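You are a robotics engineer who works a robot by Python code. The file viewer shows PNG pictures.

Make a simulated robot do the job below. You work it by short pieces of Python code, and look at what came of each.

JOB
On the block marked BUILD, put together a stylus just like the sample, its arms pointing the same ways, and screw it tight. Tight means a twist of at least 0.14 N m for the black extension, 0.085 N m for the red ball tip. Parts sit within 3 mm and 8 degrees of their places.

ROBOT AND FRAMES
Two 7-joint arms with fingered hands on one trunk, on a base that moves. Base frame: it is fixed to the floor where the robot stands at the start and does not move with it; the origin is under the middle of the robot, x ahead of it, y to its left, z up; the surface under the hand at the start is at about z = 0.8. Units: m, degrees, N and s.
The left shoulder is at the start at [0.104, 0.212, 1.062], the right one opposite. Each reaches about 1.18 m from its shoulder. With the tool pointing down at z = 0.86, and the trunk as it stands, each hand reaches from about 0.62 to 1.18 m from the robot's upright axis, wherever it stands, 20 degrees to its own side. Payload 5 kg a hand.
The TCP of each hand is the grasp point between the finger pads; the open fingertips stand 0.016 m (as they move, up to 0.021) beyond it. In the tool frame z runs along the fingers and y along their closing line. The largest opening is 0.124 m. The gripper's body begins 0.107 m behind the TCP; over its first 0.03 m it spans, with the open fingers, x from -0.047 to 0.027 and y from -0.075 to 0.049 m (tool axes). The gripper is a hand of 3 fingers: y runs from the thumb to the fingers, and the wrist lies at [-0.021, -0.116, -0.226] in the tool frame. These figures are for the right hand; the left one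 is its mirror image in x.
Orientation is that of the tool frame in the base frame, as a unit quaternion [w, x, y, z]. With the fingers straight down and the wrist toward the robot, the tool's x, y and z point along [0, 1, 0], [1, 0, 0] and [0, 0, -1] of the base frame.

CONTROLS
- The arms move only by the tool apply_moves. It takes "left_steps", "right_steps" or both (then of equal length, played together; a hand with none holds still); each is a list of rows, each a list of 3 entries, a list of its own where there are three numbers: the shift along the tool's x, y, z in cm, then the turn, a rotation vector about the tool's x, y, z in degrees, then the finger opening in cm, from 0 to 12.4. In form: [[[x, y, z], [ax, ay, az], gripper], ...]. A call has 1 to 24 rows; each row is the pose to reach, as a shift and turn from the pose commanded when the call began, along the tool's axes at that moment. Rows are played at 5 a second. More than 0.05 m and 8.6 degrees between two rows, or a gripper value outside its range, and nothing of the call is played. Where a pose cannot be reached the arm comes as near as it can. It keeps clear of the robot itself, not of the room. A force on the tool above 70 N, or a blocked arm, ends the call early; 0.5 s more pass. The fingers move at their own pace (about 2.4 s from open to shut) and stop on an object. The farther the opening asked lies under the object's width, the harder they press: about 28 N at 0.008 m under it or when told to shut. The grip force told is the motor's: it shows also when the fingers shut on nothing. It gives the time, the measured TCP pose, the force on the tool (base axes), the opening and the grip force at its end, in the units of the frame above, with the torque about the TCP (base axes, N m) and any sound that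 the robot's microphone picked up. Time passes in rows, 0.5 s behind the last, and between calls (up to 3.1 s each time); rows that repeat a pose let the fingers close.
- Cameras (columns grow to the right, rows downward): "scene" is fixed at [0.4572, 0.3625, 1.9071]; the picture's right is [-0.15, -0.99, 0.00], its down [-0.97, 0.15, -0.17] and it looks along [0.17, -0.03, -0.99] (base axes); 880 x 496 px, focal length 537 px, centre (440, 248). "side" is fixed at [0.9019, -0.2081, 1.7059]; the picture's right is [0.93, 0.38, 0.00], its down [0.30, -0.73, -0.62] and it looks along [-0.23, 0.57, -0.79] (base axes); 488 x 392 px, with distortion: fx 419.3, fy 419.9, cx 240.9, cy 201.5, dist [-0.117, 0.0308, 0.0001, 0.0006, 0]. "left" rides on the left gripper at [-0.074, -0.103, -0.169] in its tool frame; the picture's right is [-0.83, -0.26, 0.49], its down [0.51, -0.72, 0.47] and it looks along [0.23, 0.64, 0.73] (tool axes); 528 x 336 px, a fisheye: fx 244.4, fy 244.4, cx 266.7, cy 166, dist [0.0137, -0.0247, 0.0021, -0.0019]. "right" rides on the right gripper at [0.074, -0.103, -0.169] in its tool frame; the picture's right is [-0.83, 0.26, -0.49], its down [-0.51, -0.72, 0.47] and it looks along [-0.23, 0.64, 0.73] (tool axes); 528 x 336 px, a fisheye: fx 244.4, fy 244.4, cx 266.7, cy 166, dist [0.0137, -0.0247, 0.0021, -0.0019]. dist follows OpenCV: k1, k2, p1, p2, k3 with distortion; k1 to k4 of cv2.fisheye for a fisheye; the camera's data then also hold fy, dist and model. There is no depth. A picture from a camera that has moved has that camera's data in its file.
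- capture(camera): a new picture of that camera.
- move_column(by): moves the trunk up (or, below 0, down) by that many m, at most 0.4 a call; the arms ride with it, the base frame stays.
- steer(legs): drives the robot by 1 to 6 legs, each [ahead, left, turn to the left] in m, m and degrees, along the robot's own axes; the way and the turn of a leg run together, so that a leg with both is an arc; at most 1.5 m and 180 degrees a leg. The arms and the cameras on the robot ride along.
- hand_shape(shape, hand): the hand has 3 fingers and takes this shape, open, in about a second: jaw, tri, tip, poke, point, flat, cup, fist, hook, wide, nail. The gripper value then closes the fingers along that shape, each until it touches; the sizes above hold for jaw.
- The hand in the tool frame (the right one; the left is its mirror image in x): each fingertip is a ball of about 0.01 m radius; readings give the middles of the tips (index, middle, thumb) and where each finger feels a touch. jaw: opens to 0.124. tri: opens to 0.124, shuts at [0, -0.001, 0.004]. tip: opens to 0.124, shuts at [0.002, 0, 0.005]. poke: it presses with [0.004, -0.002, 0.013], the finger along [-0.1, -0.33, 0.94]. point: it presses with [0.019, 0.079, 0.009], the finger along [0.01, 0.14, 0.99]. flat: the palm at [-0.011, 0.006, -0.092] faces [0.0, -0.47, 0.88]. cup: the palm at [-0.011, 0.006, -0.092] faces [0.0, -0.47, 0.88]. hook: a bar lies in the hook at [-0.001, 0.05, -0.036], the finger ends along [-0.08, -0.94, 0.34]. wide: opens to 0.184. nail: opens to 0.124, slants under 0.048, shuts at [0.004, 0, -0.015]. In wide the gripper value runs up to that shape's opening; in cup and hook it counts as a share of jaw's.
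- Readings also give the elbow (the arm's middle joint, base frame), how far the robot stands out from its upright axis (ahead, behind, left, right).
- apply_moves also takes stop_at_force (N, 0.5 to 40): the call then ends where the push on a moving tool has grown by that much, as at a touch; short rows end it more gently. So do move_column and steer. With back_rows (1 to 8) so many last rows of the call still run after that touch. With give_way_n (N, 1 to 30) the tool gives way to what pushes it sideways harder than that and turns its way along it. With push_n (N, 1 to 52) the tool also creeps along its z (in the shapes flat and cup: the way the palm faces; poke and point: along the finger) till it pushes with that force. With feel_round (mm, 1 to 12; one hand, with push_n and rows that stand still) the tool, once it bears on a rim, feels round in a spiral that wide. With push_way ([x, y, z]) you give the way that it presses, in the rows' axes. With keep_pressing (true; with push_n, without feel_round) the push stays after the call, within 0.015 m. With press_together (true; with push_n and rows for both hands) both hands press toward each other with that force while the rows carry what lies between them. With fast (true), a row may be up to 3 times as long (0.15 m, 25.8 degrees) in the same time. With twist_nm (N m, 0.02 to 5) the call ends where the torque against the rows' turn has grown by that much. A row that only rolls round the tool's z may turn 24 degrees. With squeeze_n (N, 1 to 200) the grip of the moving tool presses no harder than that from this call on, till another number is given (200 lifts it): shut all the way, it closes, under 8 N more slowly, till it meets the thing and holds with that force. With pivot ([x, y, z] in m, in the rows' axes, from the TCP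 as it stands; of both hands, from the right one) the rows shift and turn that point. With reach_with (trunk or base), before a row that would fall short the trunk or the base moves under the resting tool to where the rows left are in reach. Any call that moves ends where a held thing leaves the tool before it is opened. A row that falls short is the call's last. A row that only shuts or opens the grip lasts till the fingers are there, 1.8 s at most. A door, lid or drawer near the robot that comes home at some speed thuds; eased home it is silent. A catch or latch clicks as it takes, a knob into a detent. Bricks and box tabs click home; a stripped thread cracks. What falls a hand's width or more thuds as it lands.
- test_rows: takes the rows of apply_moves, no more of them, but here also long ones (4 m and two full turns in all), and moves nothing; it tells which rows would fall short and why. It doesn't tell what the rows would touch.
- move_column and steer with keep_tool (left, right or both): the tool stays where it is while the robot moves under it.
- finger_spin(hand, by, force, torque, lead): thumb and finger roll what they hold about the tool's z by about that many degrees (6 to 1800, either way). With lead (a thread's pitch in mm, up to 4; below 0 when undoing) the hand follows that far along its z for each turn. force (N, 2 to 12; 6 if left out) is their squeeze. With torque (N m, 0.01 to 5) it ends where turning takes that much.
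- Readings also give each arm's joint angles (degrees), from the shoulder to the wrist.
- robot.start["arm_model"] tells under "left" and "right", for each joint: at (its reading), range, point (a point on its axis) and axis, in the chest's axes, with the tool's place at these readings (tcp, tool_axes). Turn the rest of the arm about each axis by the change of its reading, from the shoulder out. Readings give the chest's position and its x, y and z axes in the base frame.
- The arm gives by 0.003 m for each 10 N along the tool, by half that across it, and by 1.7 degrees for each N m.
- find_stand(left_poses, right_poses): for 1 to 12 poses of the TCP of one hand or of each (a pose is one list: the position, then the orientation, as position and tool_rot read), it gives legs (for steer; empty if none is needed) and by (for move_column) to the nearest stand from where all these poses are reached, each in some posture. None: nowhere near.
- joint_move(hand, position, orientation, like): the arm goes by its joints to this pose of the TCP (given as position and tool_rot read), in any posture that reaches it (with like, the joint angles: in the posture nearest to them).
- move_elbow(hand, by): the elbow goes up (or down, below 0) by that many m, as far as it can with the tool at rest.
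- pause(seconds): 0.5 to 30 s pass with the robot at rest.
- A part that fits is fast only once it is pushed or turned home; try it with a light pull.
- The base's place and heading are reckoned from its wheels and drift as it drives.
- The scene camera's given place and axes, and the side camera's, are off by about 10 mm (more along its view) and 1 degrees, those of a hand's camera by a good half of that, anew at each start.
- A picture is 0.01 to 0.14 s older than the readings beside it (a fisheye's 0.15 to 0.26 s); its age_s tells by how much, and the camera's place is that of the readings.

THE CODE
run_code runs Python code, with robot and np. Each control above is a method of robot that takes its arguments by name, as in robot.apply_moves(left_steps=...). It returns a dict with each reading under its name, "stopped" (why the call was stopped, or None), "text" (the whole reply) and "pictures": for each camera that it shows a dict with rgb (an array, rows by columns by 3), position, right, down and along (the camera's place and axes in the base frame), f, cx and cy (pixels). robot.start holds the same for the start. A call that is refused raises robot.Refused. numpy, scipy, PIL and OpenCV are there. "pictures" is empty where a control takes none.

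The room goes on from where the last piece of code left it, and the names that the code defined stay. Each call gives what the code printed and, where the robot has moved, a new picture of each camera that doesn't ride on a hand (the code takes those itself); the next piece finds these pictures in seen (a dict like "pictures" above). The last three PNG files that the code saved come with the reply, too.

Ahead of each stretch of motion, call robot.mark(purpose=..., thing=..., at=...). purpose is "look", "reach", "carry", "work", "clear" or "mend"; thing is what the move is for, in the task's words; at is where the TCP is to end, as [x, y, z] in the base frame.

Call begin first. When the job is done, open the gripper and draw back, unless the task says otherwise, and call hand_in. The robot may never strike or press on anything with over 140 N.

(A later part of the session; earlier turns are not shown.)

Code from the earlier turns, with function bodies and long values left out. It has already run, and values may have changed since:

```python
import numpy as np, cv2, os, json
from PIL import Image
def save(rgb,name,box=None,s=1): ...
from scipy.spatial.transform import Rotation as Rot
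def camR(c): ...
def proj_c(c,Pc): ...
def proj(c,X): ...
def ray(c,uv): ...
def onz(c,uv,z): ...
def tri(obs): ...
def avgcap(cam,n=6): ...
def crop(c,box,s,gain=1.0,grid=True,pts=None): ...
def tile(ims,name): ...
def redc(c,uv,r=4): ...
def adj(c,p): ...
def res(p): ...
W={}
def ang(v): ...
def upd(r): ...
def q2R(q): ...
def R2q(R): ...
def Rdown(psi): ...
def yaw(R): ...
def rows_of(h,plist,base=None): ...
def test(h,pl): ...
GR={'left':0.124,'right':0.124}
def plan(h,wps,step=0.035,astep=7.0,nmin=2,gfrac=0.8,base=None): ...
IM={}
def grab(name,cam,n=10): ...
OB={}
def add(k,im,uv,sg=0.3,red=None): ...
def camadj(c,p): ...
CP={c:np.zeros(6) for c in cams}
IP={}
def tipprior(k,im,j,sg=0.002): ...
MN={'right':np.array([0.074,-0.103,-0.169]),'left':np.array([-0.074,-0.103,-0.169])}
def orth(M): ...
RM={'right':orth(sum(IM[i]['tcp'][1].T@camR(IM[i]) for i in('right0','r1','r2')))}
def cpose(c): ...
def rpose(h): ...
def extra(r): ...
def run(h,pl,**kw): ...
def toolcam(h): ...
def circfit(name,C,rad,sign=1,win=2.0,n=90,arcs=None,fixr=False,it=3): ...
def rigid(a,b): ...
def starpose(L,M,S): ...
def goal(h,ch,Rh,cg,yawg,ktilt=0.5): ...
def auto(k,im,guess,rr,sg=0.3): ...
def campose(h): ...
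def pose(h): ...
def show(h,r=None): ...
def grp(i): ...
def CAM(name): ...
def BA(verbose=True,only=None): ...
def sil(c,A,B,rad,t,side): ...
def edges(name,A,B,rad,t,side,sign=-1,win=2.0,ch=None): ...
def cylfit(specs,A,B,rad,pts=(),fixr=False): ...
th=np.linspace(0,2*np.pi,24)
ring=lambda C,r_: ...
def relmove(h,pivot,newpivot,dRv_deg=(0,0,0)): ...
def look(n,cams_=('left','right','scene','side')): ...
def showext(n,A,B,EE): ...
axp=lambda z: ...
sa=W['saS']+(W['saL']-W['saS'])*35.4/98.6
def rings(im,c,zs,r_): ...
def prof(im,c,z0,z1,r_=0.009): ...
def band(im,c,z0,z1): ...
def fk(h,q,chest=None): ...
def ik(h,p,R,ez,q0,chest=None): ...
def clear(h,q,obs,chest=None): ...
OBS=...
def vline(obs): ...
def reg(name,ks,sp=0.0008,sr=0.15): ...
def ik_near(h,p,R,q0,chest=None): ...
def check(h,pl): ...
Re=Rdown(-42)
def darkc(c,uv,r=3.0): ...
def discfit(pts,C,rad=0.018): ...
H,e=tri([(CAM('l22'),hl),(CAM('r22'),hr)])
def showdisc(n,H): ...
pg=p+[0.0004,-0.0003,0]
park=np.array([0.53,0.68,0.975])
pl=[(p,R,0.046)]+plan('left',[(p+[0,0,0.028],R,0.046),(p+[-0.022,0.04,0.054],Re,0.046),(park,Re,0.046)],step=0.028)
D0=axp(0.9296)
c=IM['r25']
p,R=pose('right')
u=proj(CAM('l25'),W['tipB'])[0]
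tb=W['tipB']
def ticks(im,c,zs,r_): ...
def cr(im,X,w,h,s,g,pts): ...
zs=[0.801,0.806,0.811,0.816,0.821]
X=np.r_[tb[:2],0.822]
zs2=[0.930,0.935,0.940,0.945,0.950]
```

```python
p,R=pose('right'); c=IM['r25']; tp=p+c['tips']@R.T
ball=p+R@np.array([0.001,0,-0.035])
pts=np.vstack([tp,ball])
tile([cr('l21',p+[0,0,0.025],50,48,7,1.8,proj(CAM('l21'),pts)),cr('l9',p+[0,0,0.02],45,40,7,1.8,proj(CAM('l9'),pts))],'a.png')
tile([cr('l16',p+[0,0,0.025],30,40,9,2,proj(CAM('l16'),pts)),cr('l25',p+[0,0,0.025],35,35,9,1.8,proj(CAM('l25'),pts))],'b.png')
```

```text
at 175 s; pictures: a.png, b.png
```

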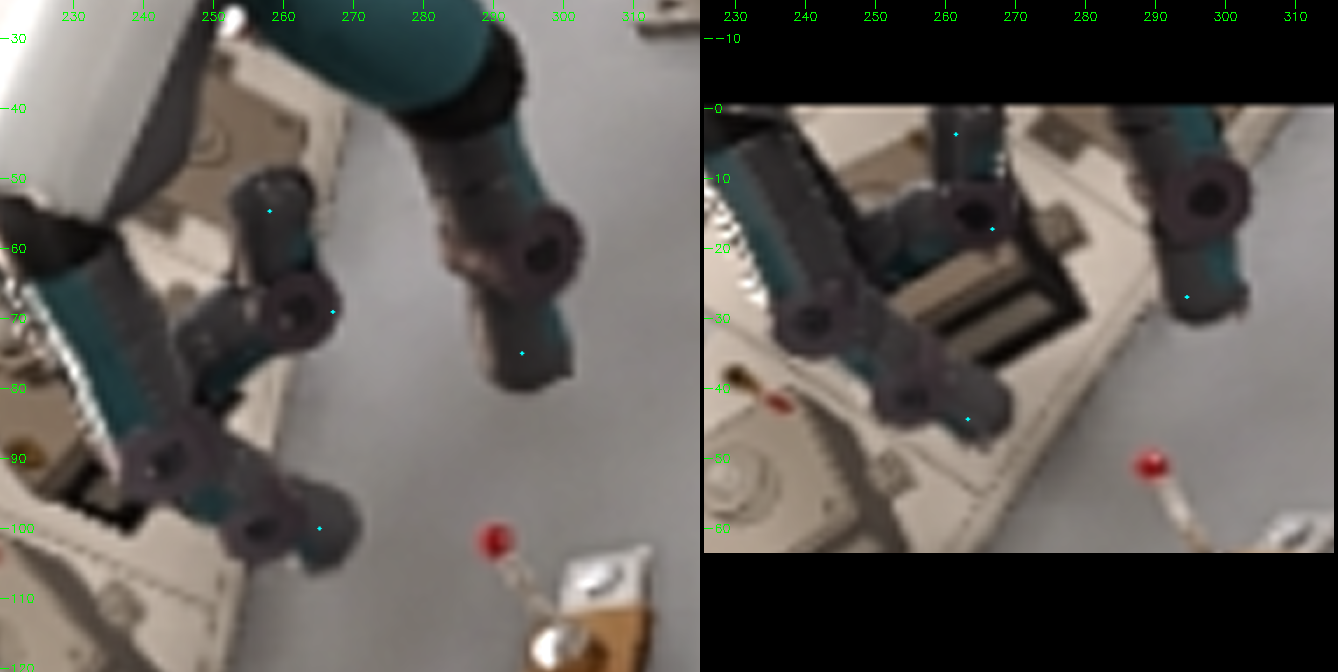

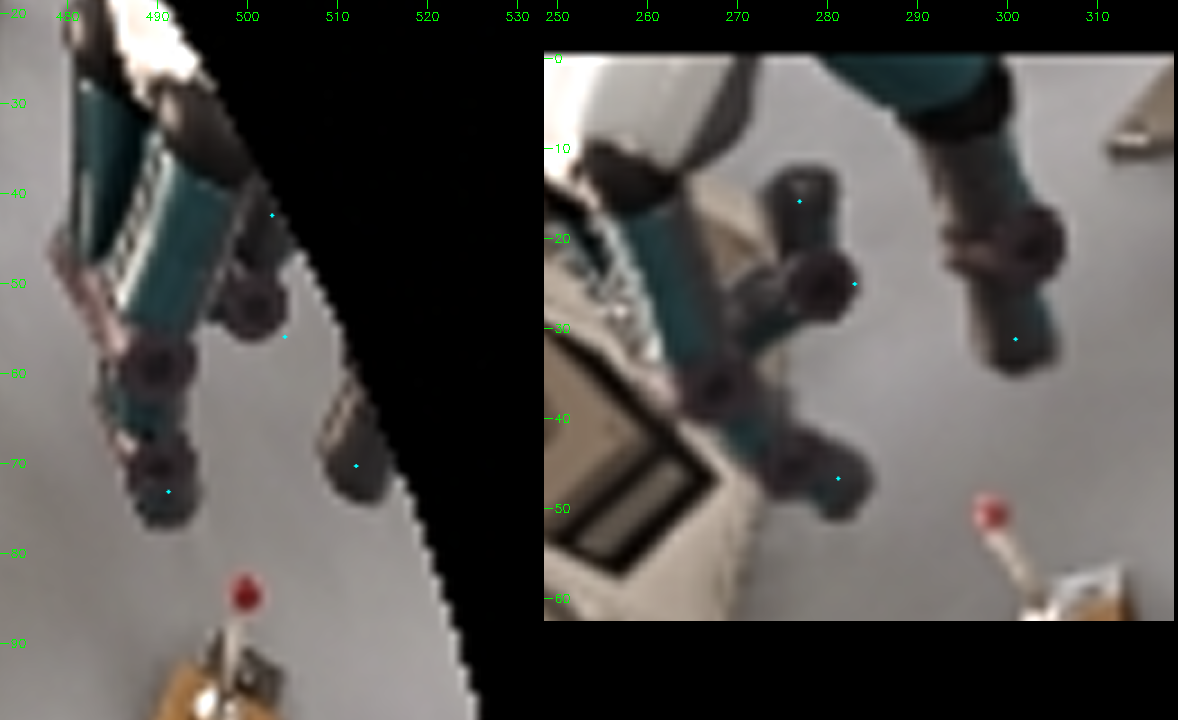

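```python
def wpose(im):
    """tool pose in the world from a registered hand picture"""
    g=grp(im); c=camadj(IM[g],IP.get(g,np.zeros(6))); return cpose(c)
def tocam(im,pR):
    c=dict(CAM(im)); p,R=pR; c['position']=R.T@(c['position']-p); c['right'],c['down'],c['along']=(R.T@camR(c)).T; return c
obs=[(tocam('l21',wpose('r21')),(262.3,69.0)),(tocam('l9',wpose('r9')),(264.5,15.0)),(tocam('l16',wpose('r16')),(501.2,52.3)),(tocam('l25',wpose('r25')),(279.6,25.2))]
K,e=tri(obs); print('knuckle face',K,e)
obs2=[(obs[0][0],(265.0,100.0)),(obs[1][0],(263.6,43.3)),(obs[2][0],(490.8,73.2)),(obs[3][0],(280.8,47.2))]; print('index',tri(obs2))
obs2=[(obs[0][0],(294.6,75.0)),(obs[1][0],(296.6,25.5)),(obs[2][0],(512.2,71.0)),(obs[3][0],(300.8,31.0))]; print('thumb',tri(obs2))
obs2=[(obs[0][0],(258.6,54.0)),(obs[3][0],(277.2,15.6))]; print('middle',tri(obs2))
p,R=wpose('r25'); print(p,R.T@(W['tipB']-p))
tile([crop(IM['r10'],(40,5,100,80),9,2.2),crop(IM['r11'],(40,5,100,80),9,2.2),crop(IM['l7'],(365,140,425,200),9,2.4)],'a.png')
```

```text
knuckle face [-0.0049  0.0032 -0.0373] [[-0.2, -0.6], [0.1, 0.3], [-0.1, 0.5], [-0.1, -0.3]]
index (array([0.0019, 0.0304, 0.0052]), [[-0.4, 0.3], [0.4, 0.4], [0.1, -0.1], [-0.0, -0.3]])
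thumb (array([ 0.0007, -0.0324,  0.0051]), [[-0.1, -0.2], [-0.3, 0.6], [0.1, -0.7], [0.4, 0.2]])
middle (array([-0.0139, -0.0069, -0.0553]), [[-0.0, -0.0], [0.0, 0.0]])
[0.7391 0.2956 0.8992] [-0.0013 -0.0024  0.0431]
at 175 s; pictures: a.png
```

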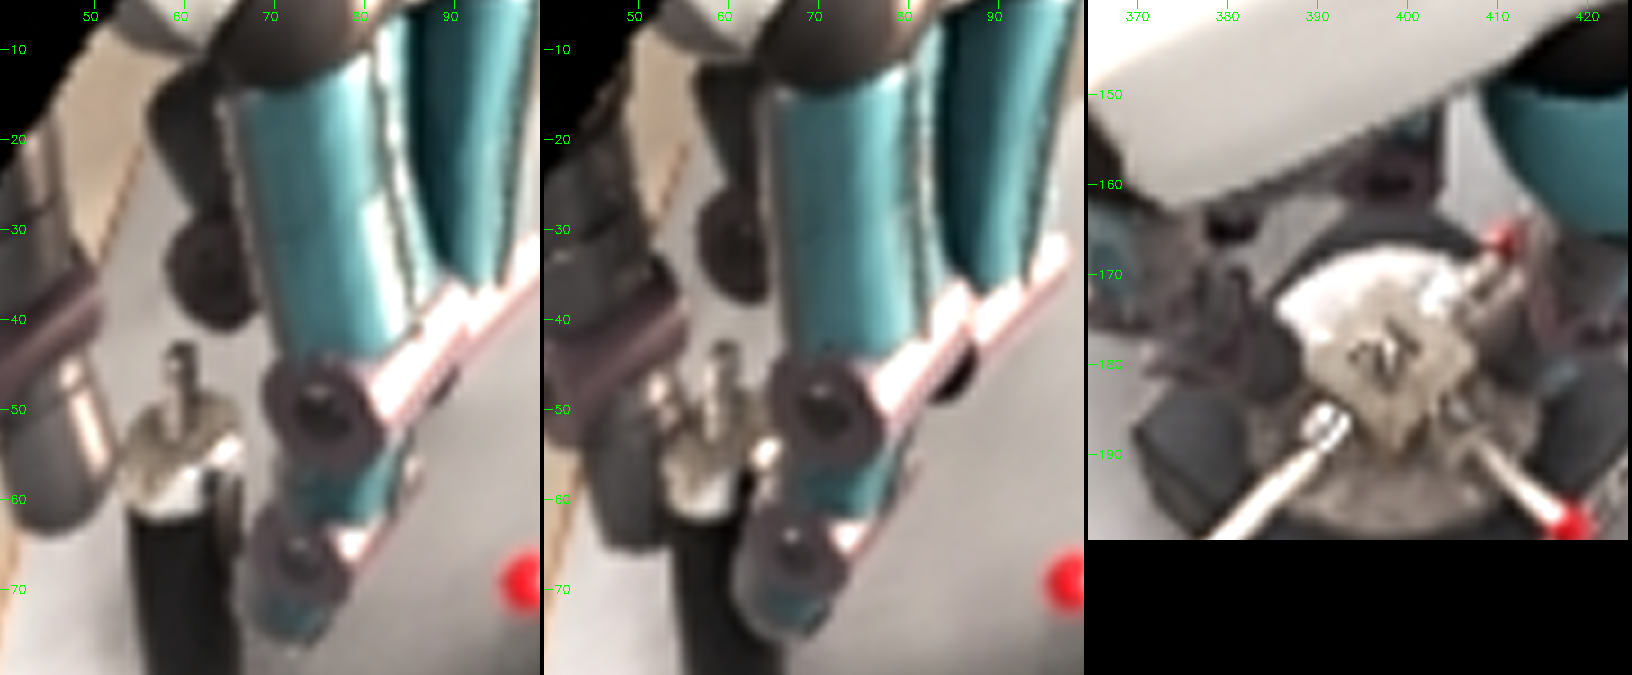

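```python
def wrows(h,im,targets):
    """targets in the world; the hand's present world pose comes from a registered picture"""
    return rows_of(h,targets,base=wpose(im))
Rt=Rdown(60)@Rot.from_rotvec([0,np.radians(3),0]).as_matrix(); PIN=np.array([0.0016,-0.0005,0.005])
g=np.r_[W['tipB'][:2],0.8185]-Rt@PIN; b=wpose('r25'); print(g,b[0])
robot.mark(purpose='reach',thing='red ball tip',at=[float(g[0]),float(g[1]),0.821])
GR['right']=0.04
pl=plan('right',[(g+[0,0,0.05],Rt,0.034),(g,Rt,0.027)],step=0.012,base=b); print(len(pl))
r=upd(robot.apply_moves(right_steps=rows_of('right',pl,base=b),stop_at_force=3)); GR['right']=0.027; show('right'); extra(r)
look(26); c=IM['r26']; p,R=pose('right'); tp=p+c['tips']@R.T
TR_=camadj(dict(c,position=MN['right'].copy(),right=RM['right'][:,0],down=RM['right'][:,1],along=RM['right'][:,2]),CP['right'])
up=Rt.T@np.array([0,0,1.]); axt=np.array([PIN+up*d for d in(-0.013,-0.002,0.0378)])
tile([crop(c,(230,170,320,265),9,1.5,pts=proj(TR_,np.vstack([c['tips'],axt,axt[1]+0.007*np.c_[np.cos(th),np.sin(th),0*th]]))),cr('l26',p+[0,0,0.015],30,32,12,1.8,None)],'a.png')
```

```text
[0.7409 0.2923 0.8234] [0.7391 0.2956 0.8992]
9
right t 178.6 p [0.7406 0.2915 0.8239] read-cam [-0.4  0.4  0.2] yaw 59.96 tilt [-2.62  1.68] F [-0.3, 0.1, -0.1] M [0.0, -0.04, 0.0] w 0.0259 gf 0.0 stopped stopped in row 9 (right hand): the force on the tool changed by as much as was asked; the commanded pose now lies on the row's line, as far along as the tool got
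  tips [[0.0014, 0.0231, 0.0058], [-0.0133, -0.005, -0.0578], [-0.0008, -0.0254, 0.0041]] joints [123.9, 42.9, -87.4, 113.2, 83.1, -54.3, 13.0] elbow [0.5304, -0.2289, 1.0402]
  > right_touch: [[0.0046, 0.0257, 0.0171], -, -]
  > stopped in row 9 (right hand): the force on the tool changed by as much as was asked; the commanded pose now lies on the row's line, as far along as the tool got
at 179 s; pictures: scene, side, a.png
```

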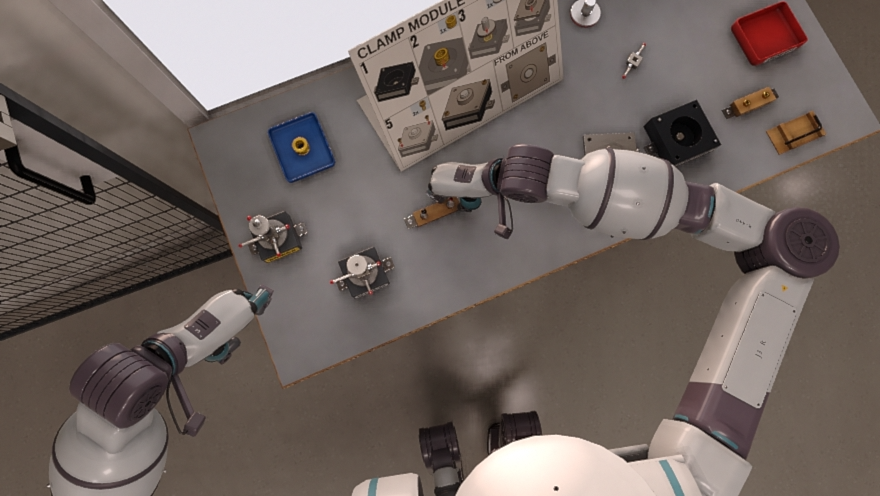

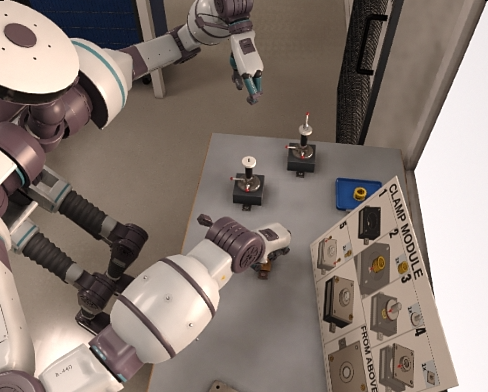

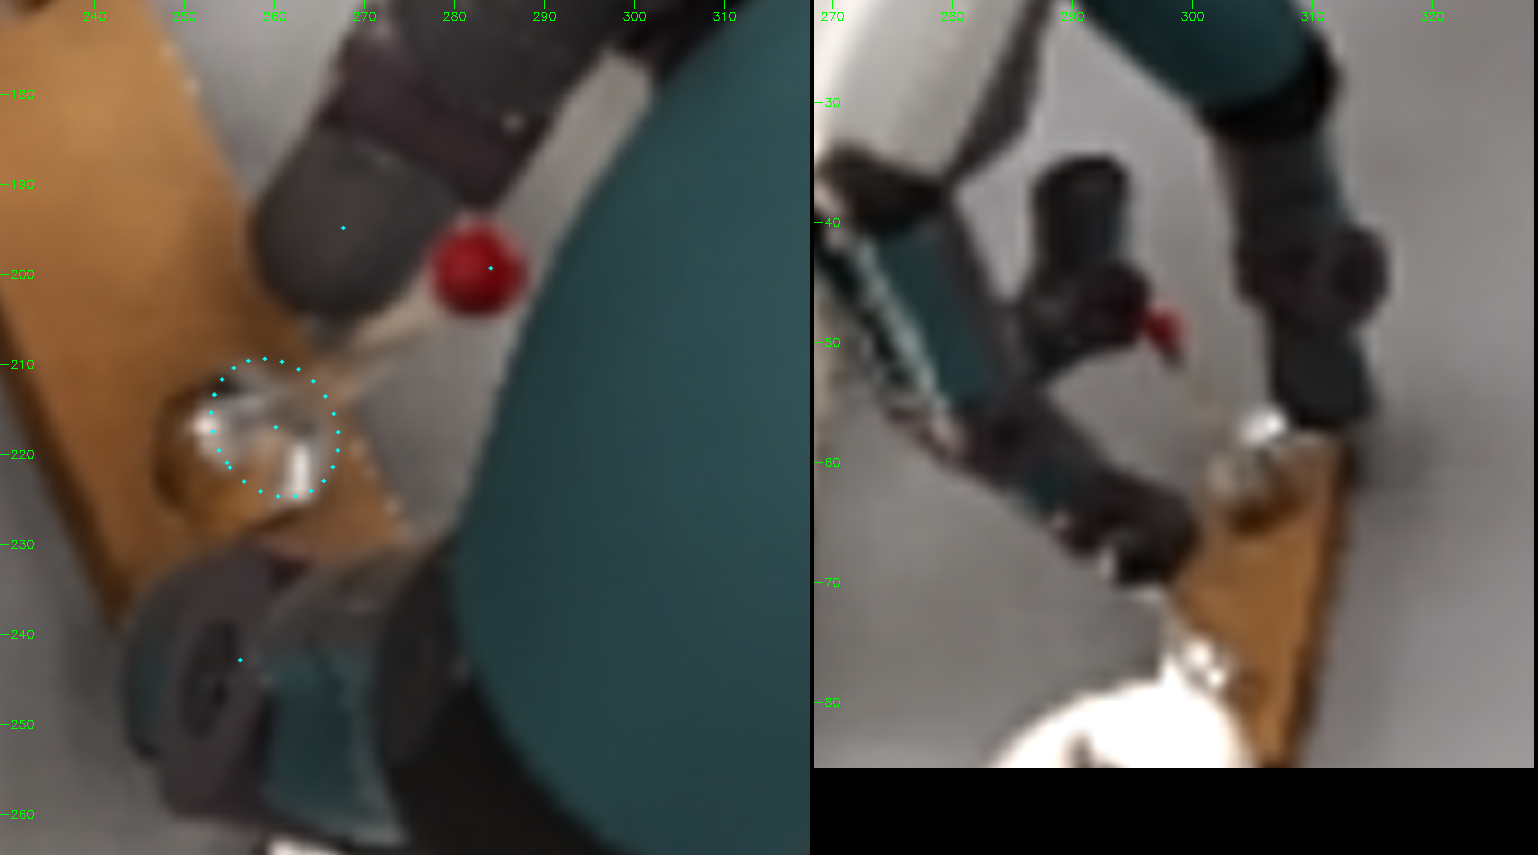

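```python
s=[0.12,0,0]; a=[-1.5,0,0]
r=upd(robot.apply_moves(right_steps=[[s,a,2.2],[s,a,0],[s,a,0],[s,a,0]],push_n=3,squeeze_n=6)); GR['right']=0; show('right'); extra(r)
look(27,('left','right')); c=IM['r27']; p,R=pose('right')
tile([crop(c,(230,170,320,265),9,1.5,pts=proj(TR_,np.vstack([c['tips']]))),cr('l27',p+[0,0,0.015],30,32,12,1.8,None)],'a.png')
```

```text
right t 181.1 p [0.7385 0.2928 0.8246] read-cam [-0.6 -1.9 -0.8] yaw 59.96 tilt [-1.93  2.84] F [0.2, -1.1, 2.3] M [-0.09, 0.04, -0.01] w 0.0108 gf 5.9 stopped None
  tips [[0.0031, 0.0129, 0.0055], [-0.0128, -0.0041, -0.07], [0.0, -0.0155, 0.0029]] joints [123.3, 43.4, -87.1, 113.9, 82.3, -53.1, 13.2] elbow [0.5279, -0.2339, 1.0369]
  > left_mean force: [-0.38, 0.12, 0.26]
  > right_mean force: [-0.06, -0.17, 3.26]
  > right_touch: [[0.0015, 0.0065, 0.0069], -, [0.0007, -0.0109, 0.008]]
at 181 s; pictures: scene, side, a.png
```

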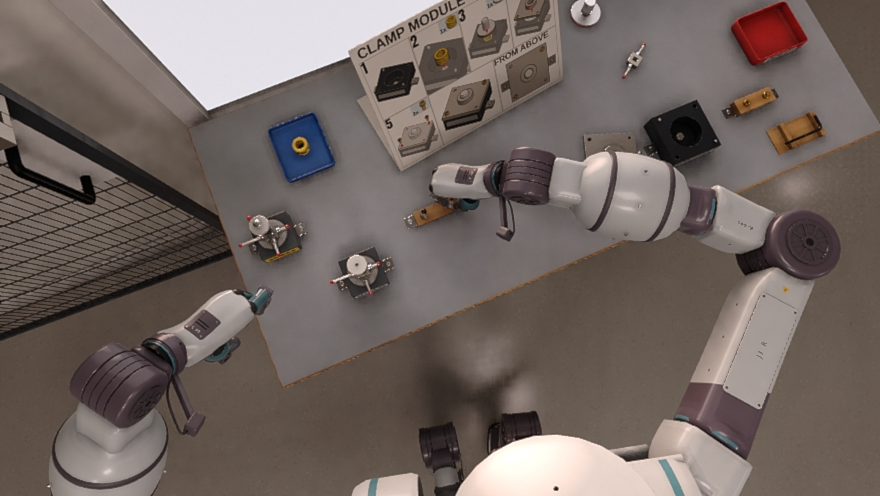

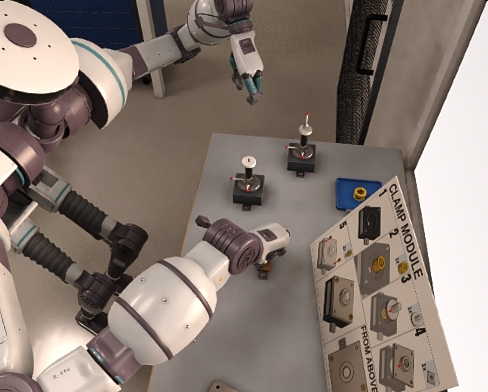

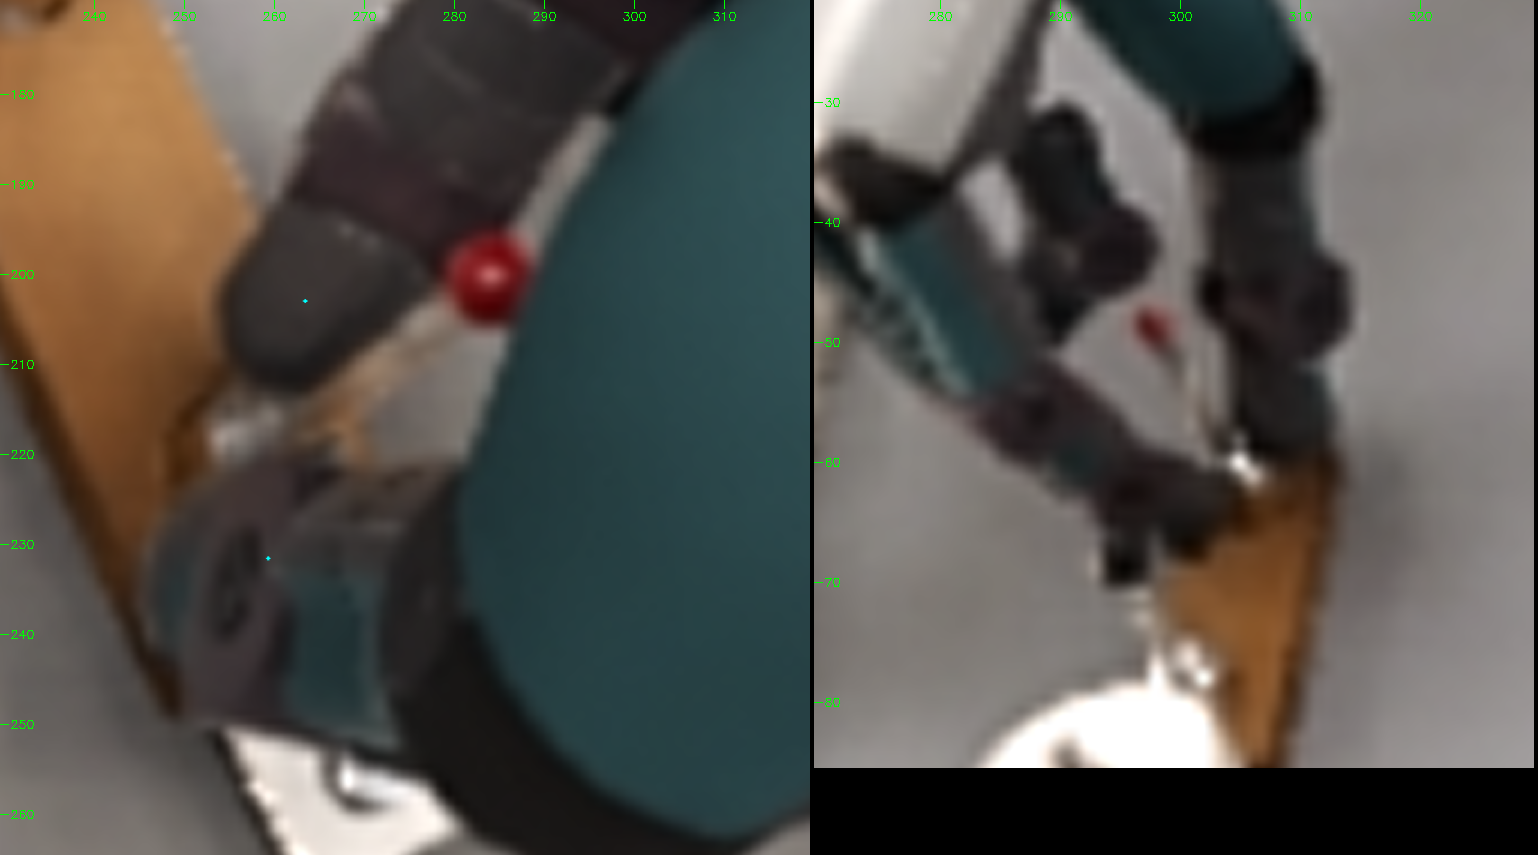

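```python
robot.mark(purpose='carry',thing='red ball tip',at=[0.62,0.489,0.957])
p,R=pose('right')
r=run('right',[(p+[0,0,d/1000],R,0) for d in(1.5,3.5,6,9)])
look(28,('left','right')); c=IM['r28']; p,R=pose('right')
tile([crop(c,(230,170,320,265),9,1.5,pts=proj(TR_,np.vstack([c['tips']]))),cr('l28',p+[0,0,0.010],30,32,12,1.8,None)],'a.png')
```

```text
right t 182.2 p [0.738  0.293  0.8323] read-cam [-0.1 -0.4  0.6] yaw 60.01 tilt [-1.93  2.84] F [-0.5, 0.4, -0.1] M [-0.01, -0.01, -0.01] w 0.0108 gf 5.8 stopped None
  tips [[0.0031, 0.0129, 0.0055], [-0.0132, -0.0029, -0.0699], [0.0, -0.0155, 0.0029]] joints [123.7, 43.5, -86.6, 114.0, 82.8, -53.6, 13.2] elbow [0.526, -0.2323, 1.0419]
  > right_touch: [[0.0021, 0.0063, 0.0067], -, [0.0012, -0.0083, 0.0068]]
at 182 s; pictures: scene, side, a.png
```

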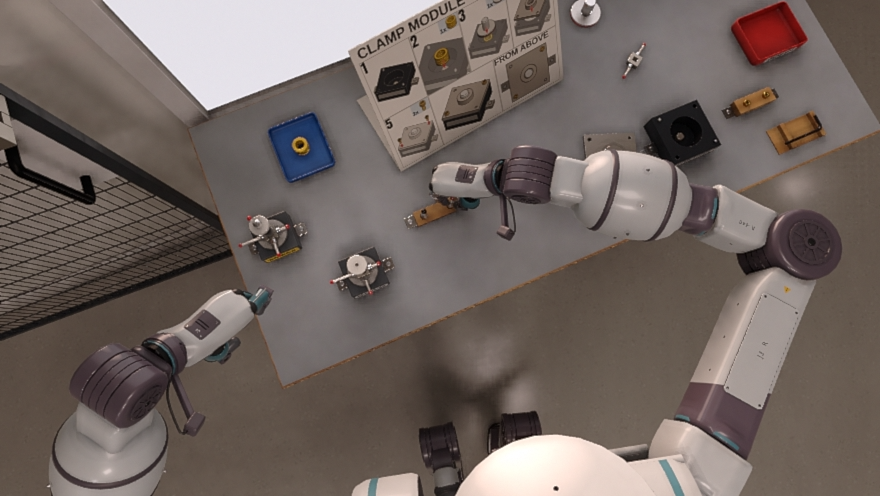

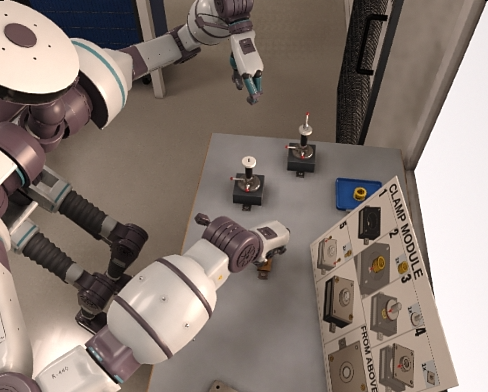

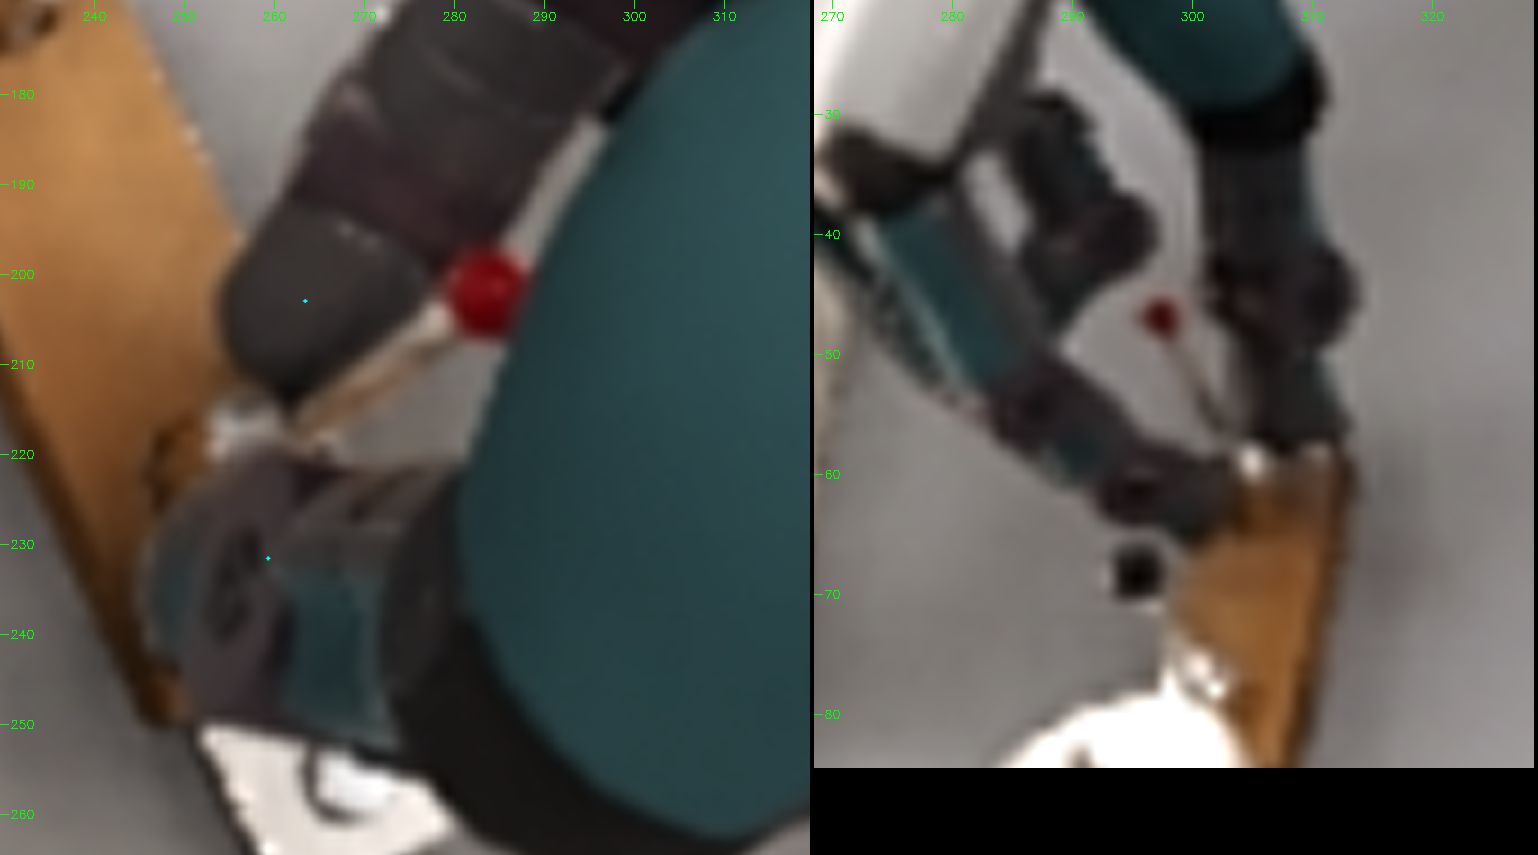

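```python
p,R=pose('right'); off=np.r_[(p-W['tipB'])[:2],0]; print(off)
hv=np.r_[W['eT'][:2],0.968]+off
pl_,Rl_=pose('left'); OBS.pop('rhand'); OBS['lhand']=(pl_+Rl_@np.array([0,0.03,-0.03]),pl_+Rl_@np.array([0.021,-0.116,-0.226]),0.05)
pl=plan('right',[(p+[-0.002,0.003,0.04],R,0),(p+[-0.04,0.065,0.135],R,0),(hv+[0.025,-0.04,0.018],R,0),(hv,R,0)],step=0.022); print(len(pl)); check('right',pl)
r=run('right',pl)
look(29); c=IM['r29']; p,R=pose('right')
Image.fromarray(crop(c,(0,0,528,336),2,1.3)).save('b.png')
tile([crop(c,(205,170,315,275),8,1.4,pts=proj(CAM('r29'),np.array([W['eS'],axp(0.9305)]))),cr('l29',axp(0.96),32,42,11,1.6,proj(CAM('l29'),np.array([W['eS'],axp(0.9305)])))],'a.png')
tile([cr('side29',axp(0.95),25,28,14,1.2,proj(CAM('side29'),np.array([W['eS'],axp(0.9305)]))),cr('scene29',axp(0.95),30,30,12,1.2,proj(CAM('scene29'),np.array([W['eS'],axp(0.9305)])))],'c.png')
```

```text
[-0.0011  0.0002  0.    ]
18
clearances {'sample': 0.131, 'sdisc': 0.136, 'build': 0.048, 'card': 0.089, 'handle': 0.421, 'post': 0.394, 'hplate': 0.425, 'lhand': 0.083} end joints [137.  22. -84. 117.  81. -63.  43.] elbow [ 0.6  -0.07  1.15]
right t 186.2 p [0.6187 0.4892 0.9676] read-cam [-0.2  1.   0.2] yaw 59.90 tilt [-1.99  2.73] F [0.6, -0.1, -0.1] M [0.03, -0.01, 0.0] w 0.0108 gf 6.3 stopped None
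  tips [[0.0031, 0.0129, 0.0055], [-0.0132, -0.0029, -0.0699], [0.0, -0.0155, 0.0029]] joints [136.6, 21.6, -83.4, 117.2, 80.1, -62.9, 42.4] elbow [0.6065, -0.0741, 1.1447]
  > right_touch: [[0.002, 0.0065, 0.0071], -, [0.0014, -0.0078, 0.0065]]
at 186 s; pictures: scene, side, b.png, a.png, c.png
```

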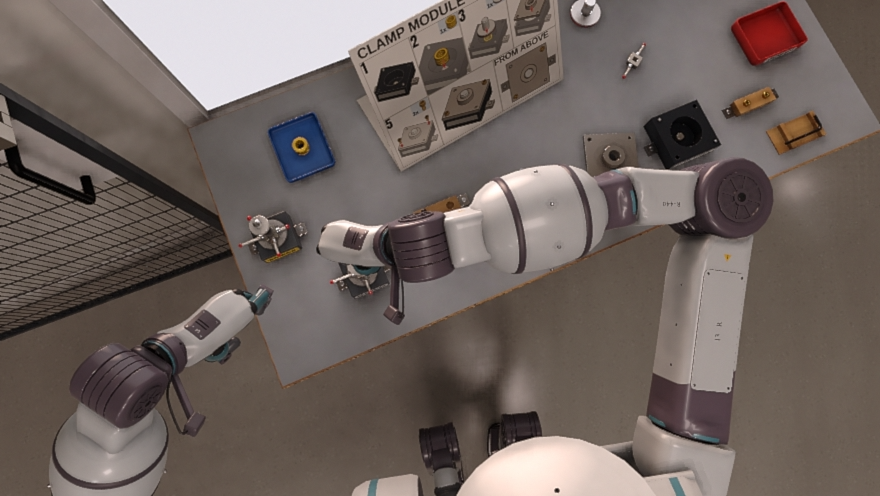

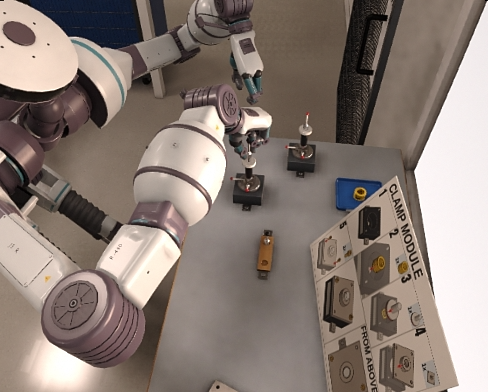

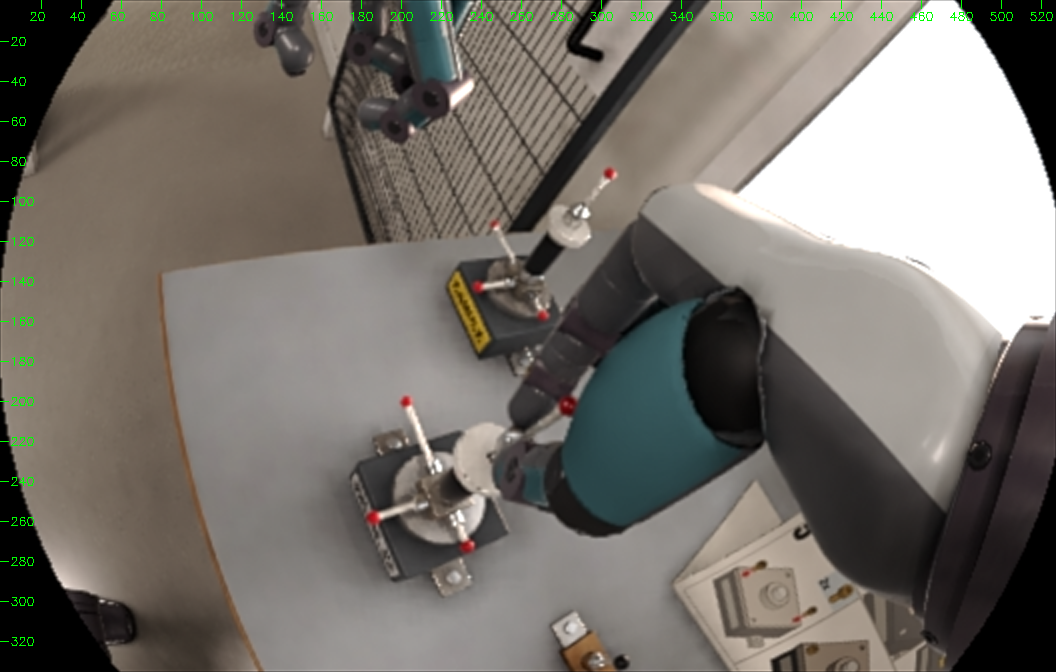

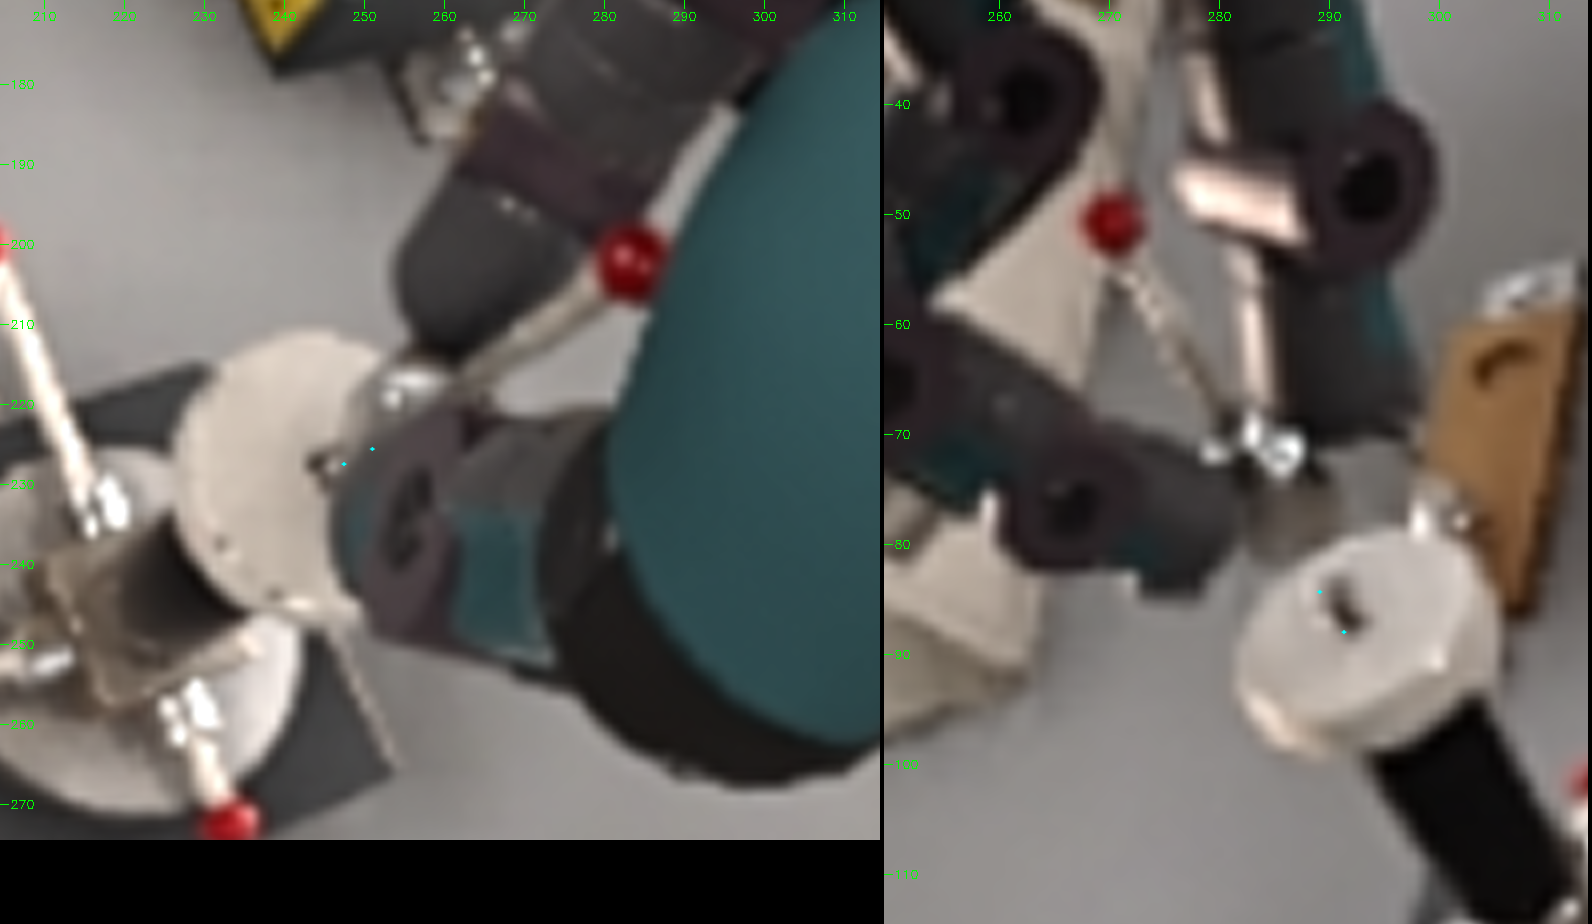

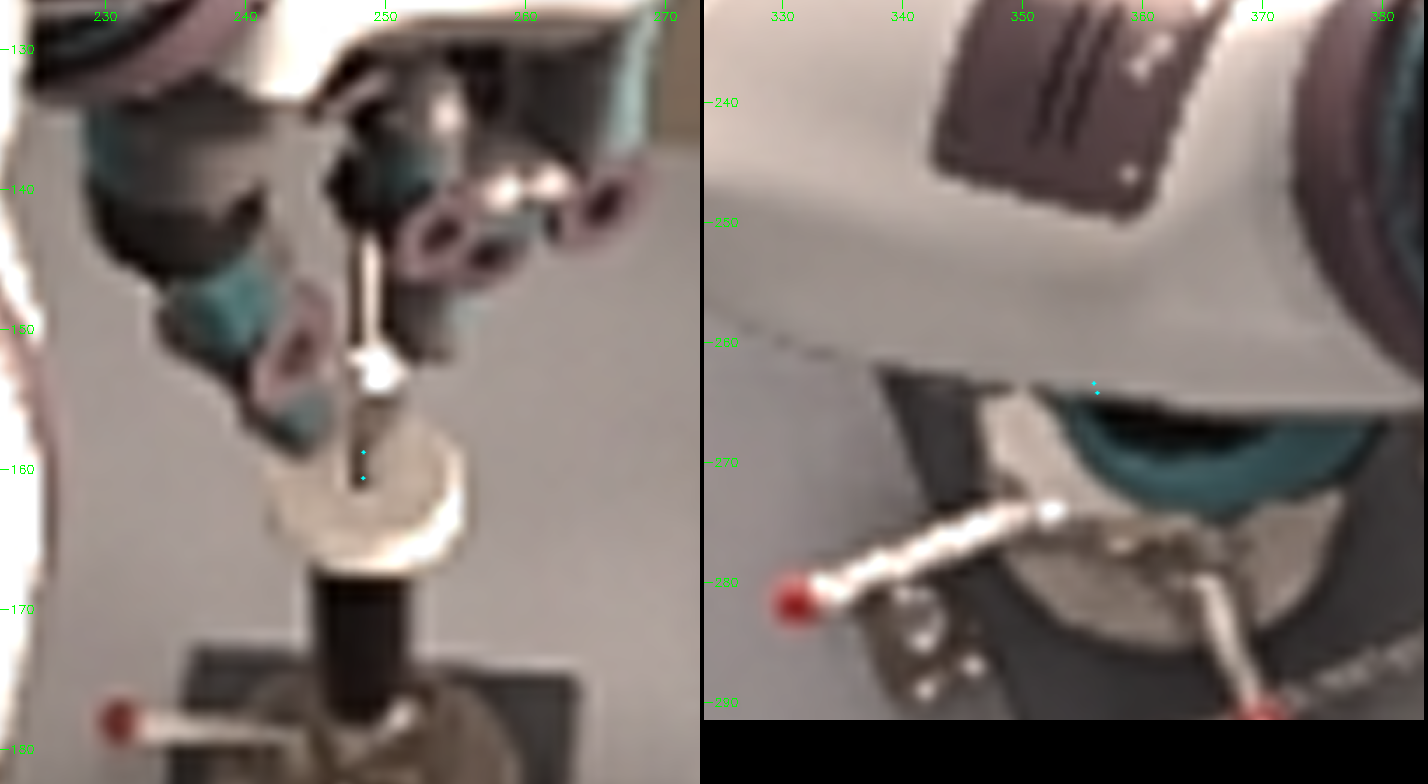

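```python
auto('bL2','l21',W['bL2']+[0.0015,0,0],4.5,0.25); auto('bL2','l25',W['bL2'],4,0.25); auto('bL2','scene25',W['bL2'],3.2,0.25); auto('bL2','r29',W['bL2'],5,0.25); auto('bL2','r29',onz(CAM('r29'),OB['bL2']['r29'][0],0.8566),4.2,0.25)
OB['bL2'].pop('l15',None)
W['bL2'],e=tri([(CAM(i),o[0]) for i,o in OB['bL2'].items() if i!='r29']); print(W['bL2'],e)
for _ in range(2):
    reg('r29',['bL2','bM2','bS2','saM','saS','saT','saL'],0.002,0.25); reg('l29',['bL2','bM2','bS2'],0.002,0.25)
print('star heading',ang(W['bL2']-W['bS2']))
A,B,rad,EE=cylfit([('l29',0.25,0.6,1),('l29',0.25,0.6,-1),('side29',0.25,0.6,1),('side29',0.25,0.6,-1)],axp(0.8626),axp(0.9226),0.0094)
uv,_,E=circfit('r29',axp(0.9305),0.018,win=2.5,arcs=[(70,230)],fixr=True)
uv,_,E=circfit('l29',axp(0.9305),0.018,win=2,arcs=[(-110,60)],fixr=True)
br=redc(IM['r29'],(283.5,202.4),6); bl=redc(IM['l29'],(270.2,50.8),4); print(br,bl)
Bt,e=tri([(CAM('r29'),br),(CAM('l29'),bl)]); print('ball',Bt,e,(Bt-W['eT'])*1000)
base=Bt-[0,0,0.054]
def showtip(n,Bt,base,sc=15):
    u=(Bt-base)/np.linalg.norm(Bt-base)
    pts=np.vstack([ring(base,0.007),[base+u*d for d in np.arange(0.02,0.056,0.003)],ring(axp(0.9305),0.018),axp(0.938)])
    tile([crop(IM['r%d'%n],(238,192,295,237),sc,1.4,pts=proj(CAM('r%d'%n),pts)),crop(IM['l%d'%n],(262,44,310,102),sc,1.7,pts=proj(CAM('l%d'%n),pts))],'a.png')
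    tile([crop(IM['r%d'%n],(238,192,295,237),sc,1.4),crop(IM['l%d'%n],(262,44,310,102),sc,1.7)],'b.png')
showtip(29,Bt,base)
```

```text
[0.6029 0.5507 0.8566] [[-0.3, 0.2], [0.0, -0.1], [-0.2, -0.2], [0.1, 0.2]]
r29 reg world [1.2 0.1 0.8] [ 0.04 -0.04  0.01] res 1.3
l29 reg world [0.1 0.5 0.1] [0.02 0.04 0.23] res 1.0
r29 reg world [1.2 0.1 0.8] [ 0.04 -0.04  0.01] res 1.3
l29 reg world [0.1 0.5 0.1] [0.02 0.04 0.23] res 1.0
star heading 104.27272112134209
A [0.6205 0.4859 0.8626] B [0.6147 0.4941 0.9226] r 0.0091 tilt [-5.48  7.82] mad 0.15
r29 centre [0.6181 0.4891 0.9305] r 0.0180 n 29 mad 0.35 uv [245.65 228.44]
l29 centre [0.6186 0.4886 0.9305] r 0.0180 n 43 mad 0.23 uv [292.2   86.89]
(np.float64(283.16), np.float64(202.24)) (np.float64(269.96), np.float64(50.68))
ball [0.6176 0.487  1.0002] [[0.3, -0.2], [0.2, 0.0]] [-1.16   -2.3497 77.5588]
at 186 s; pictures: a.png, b.png
```

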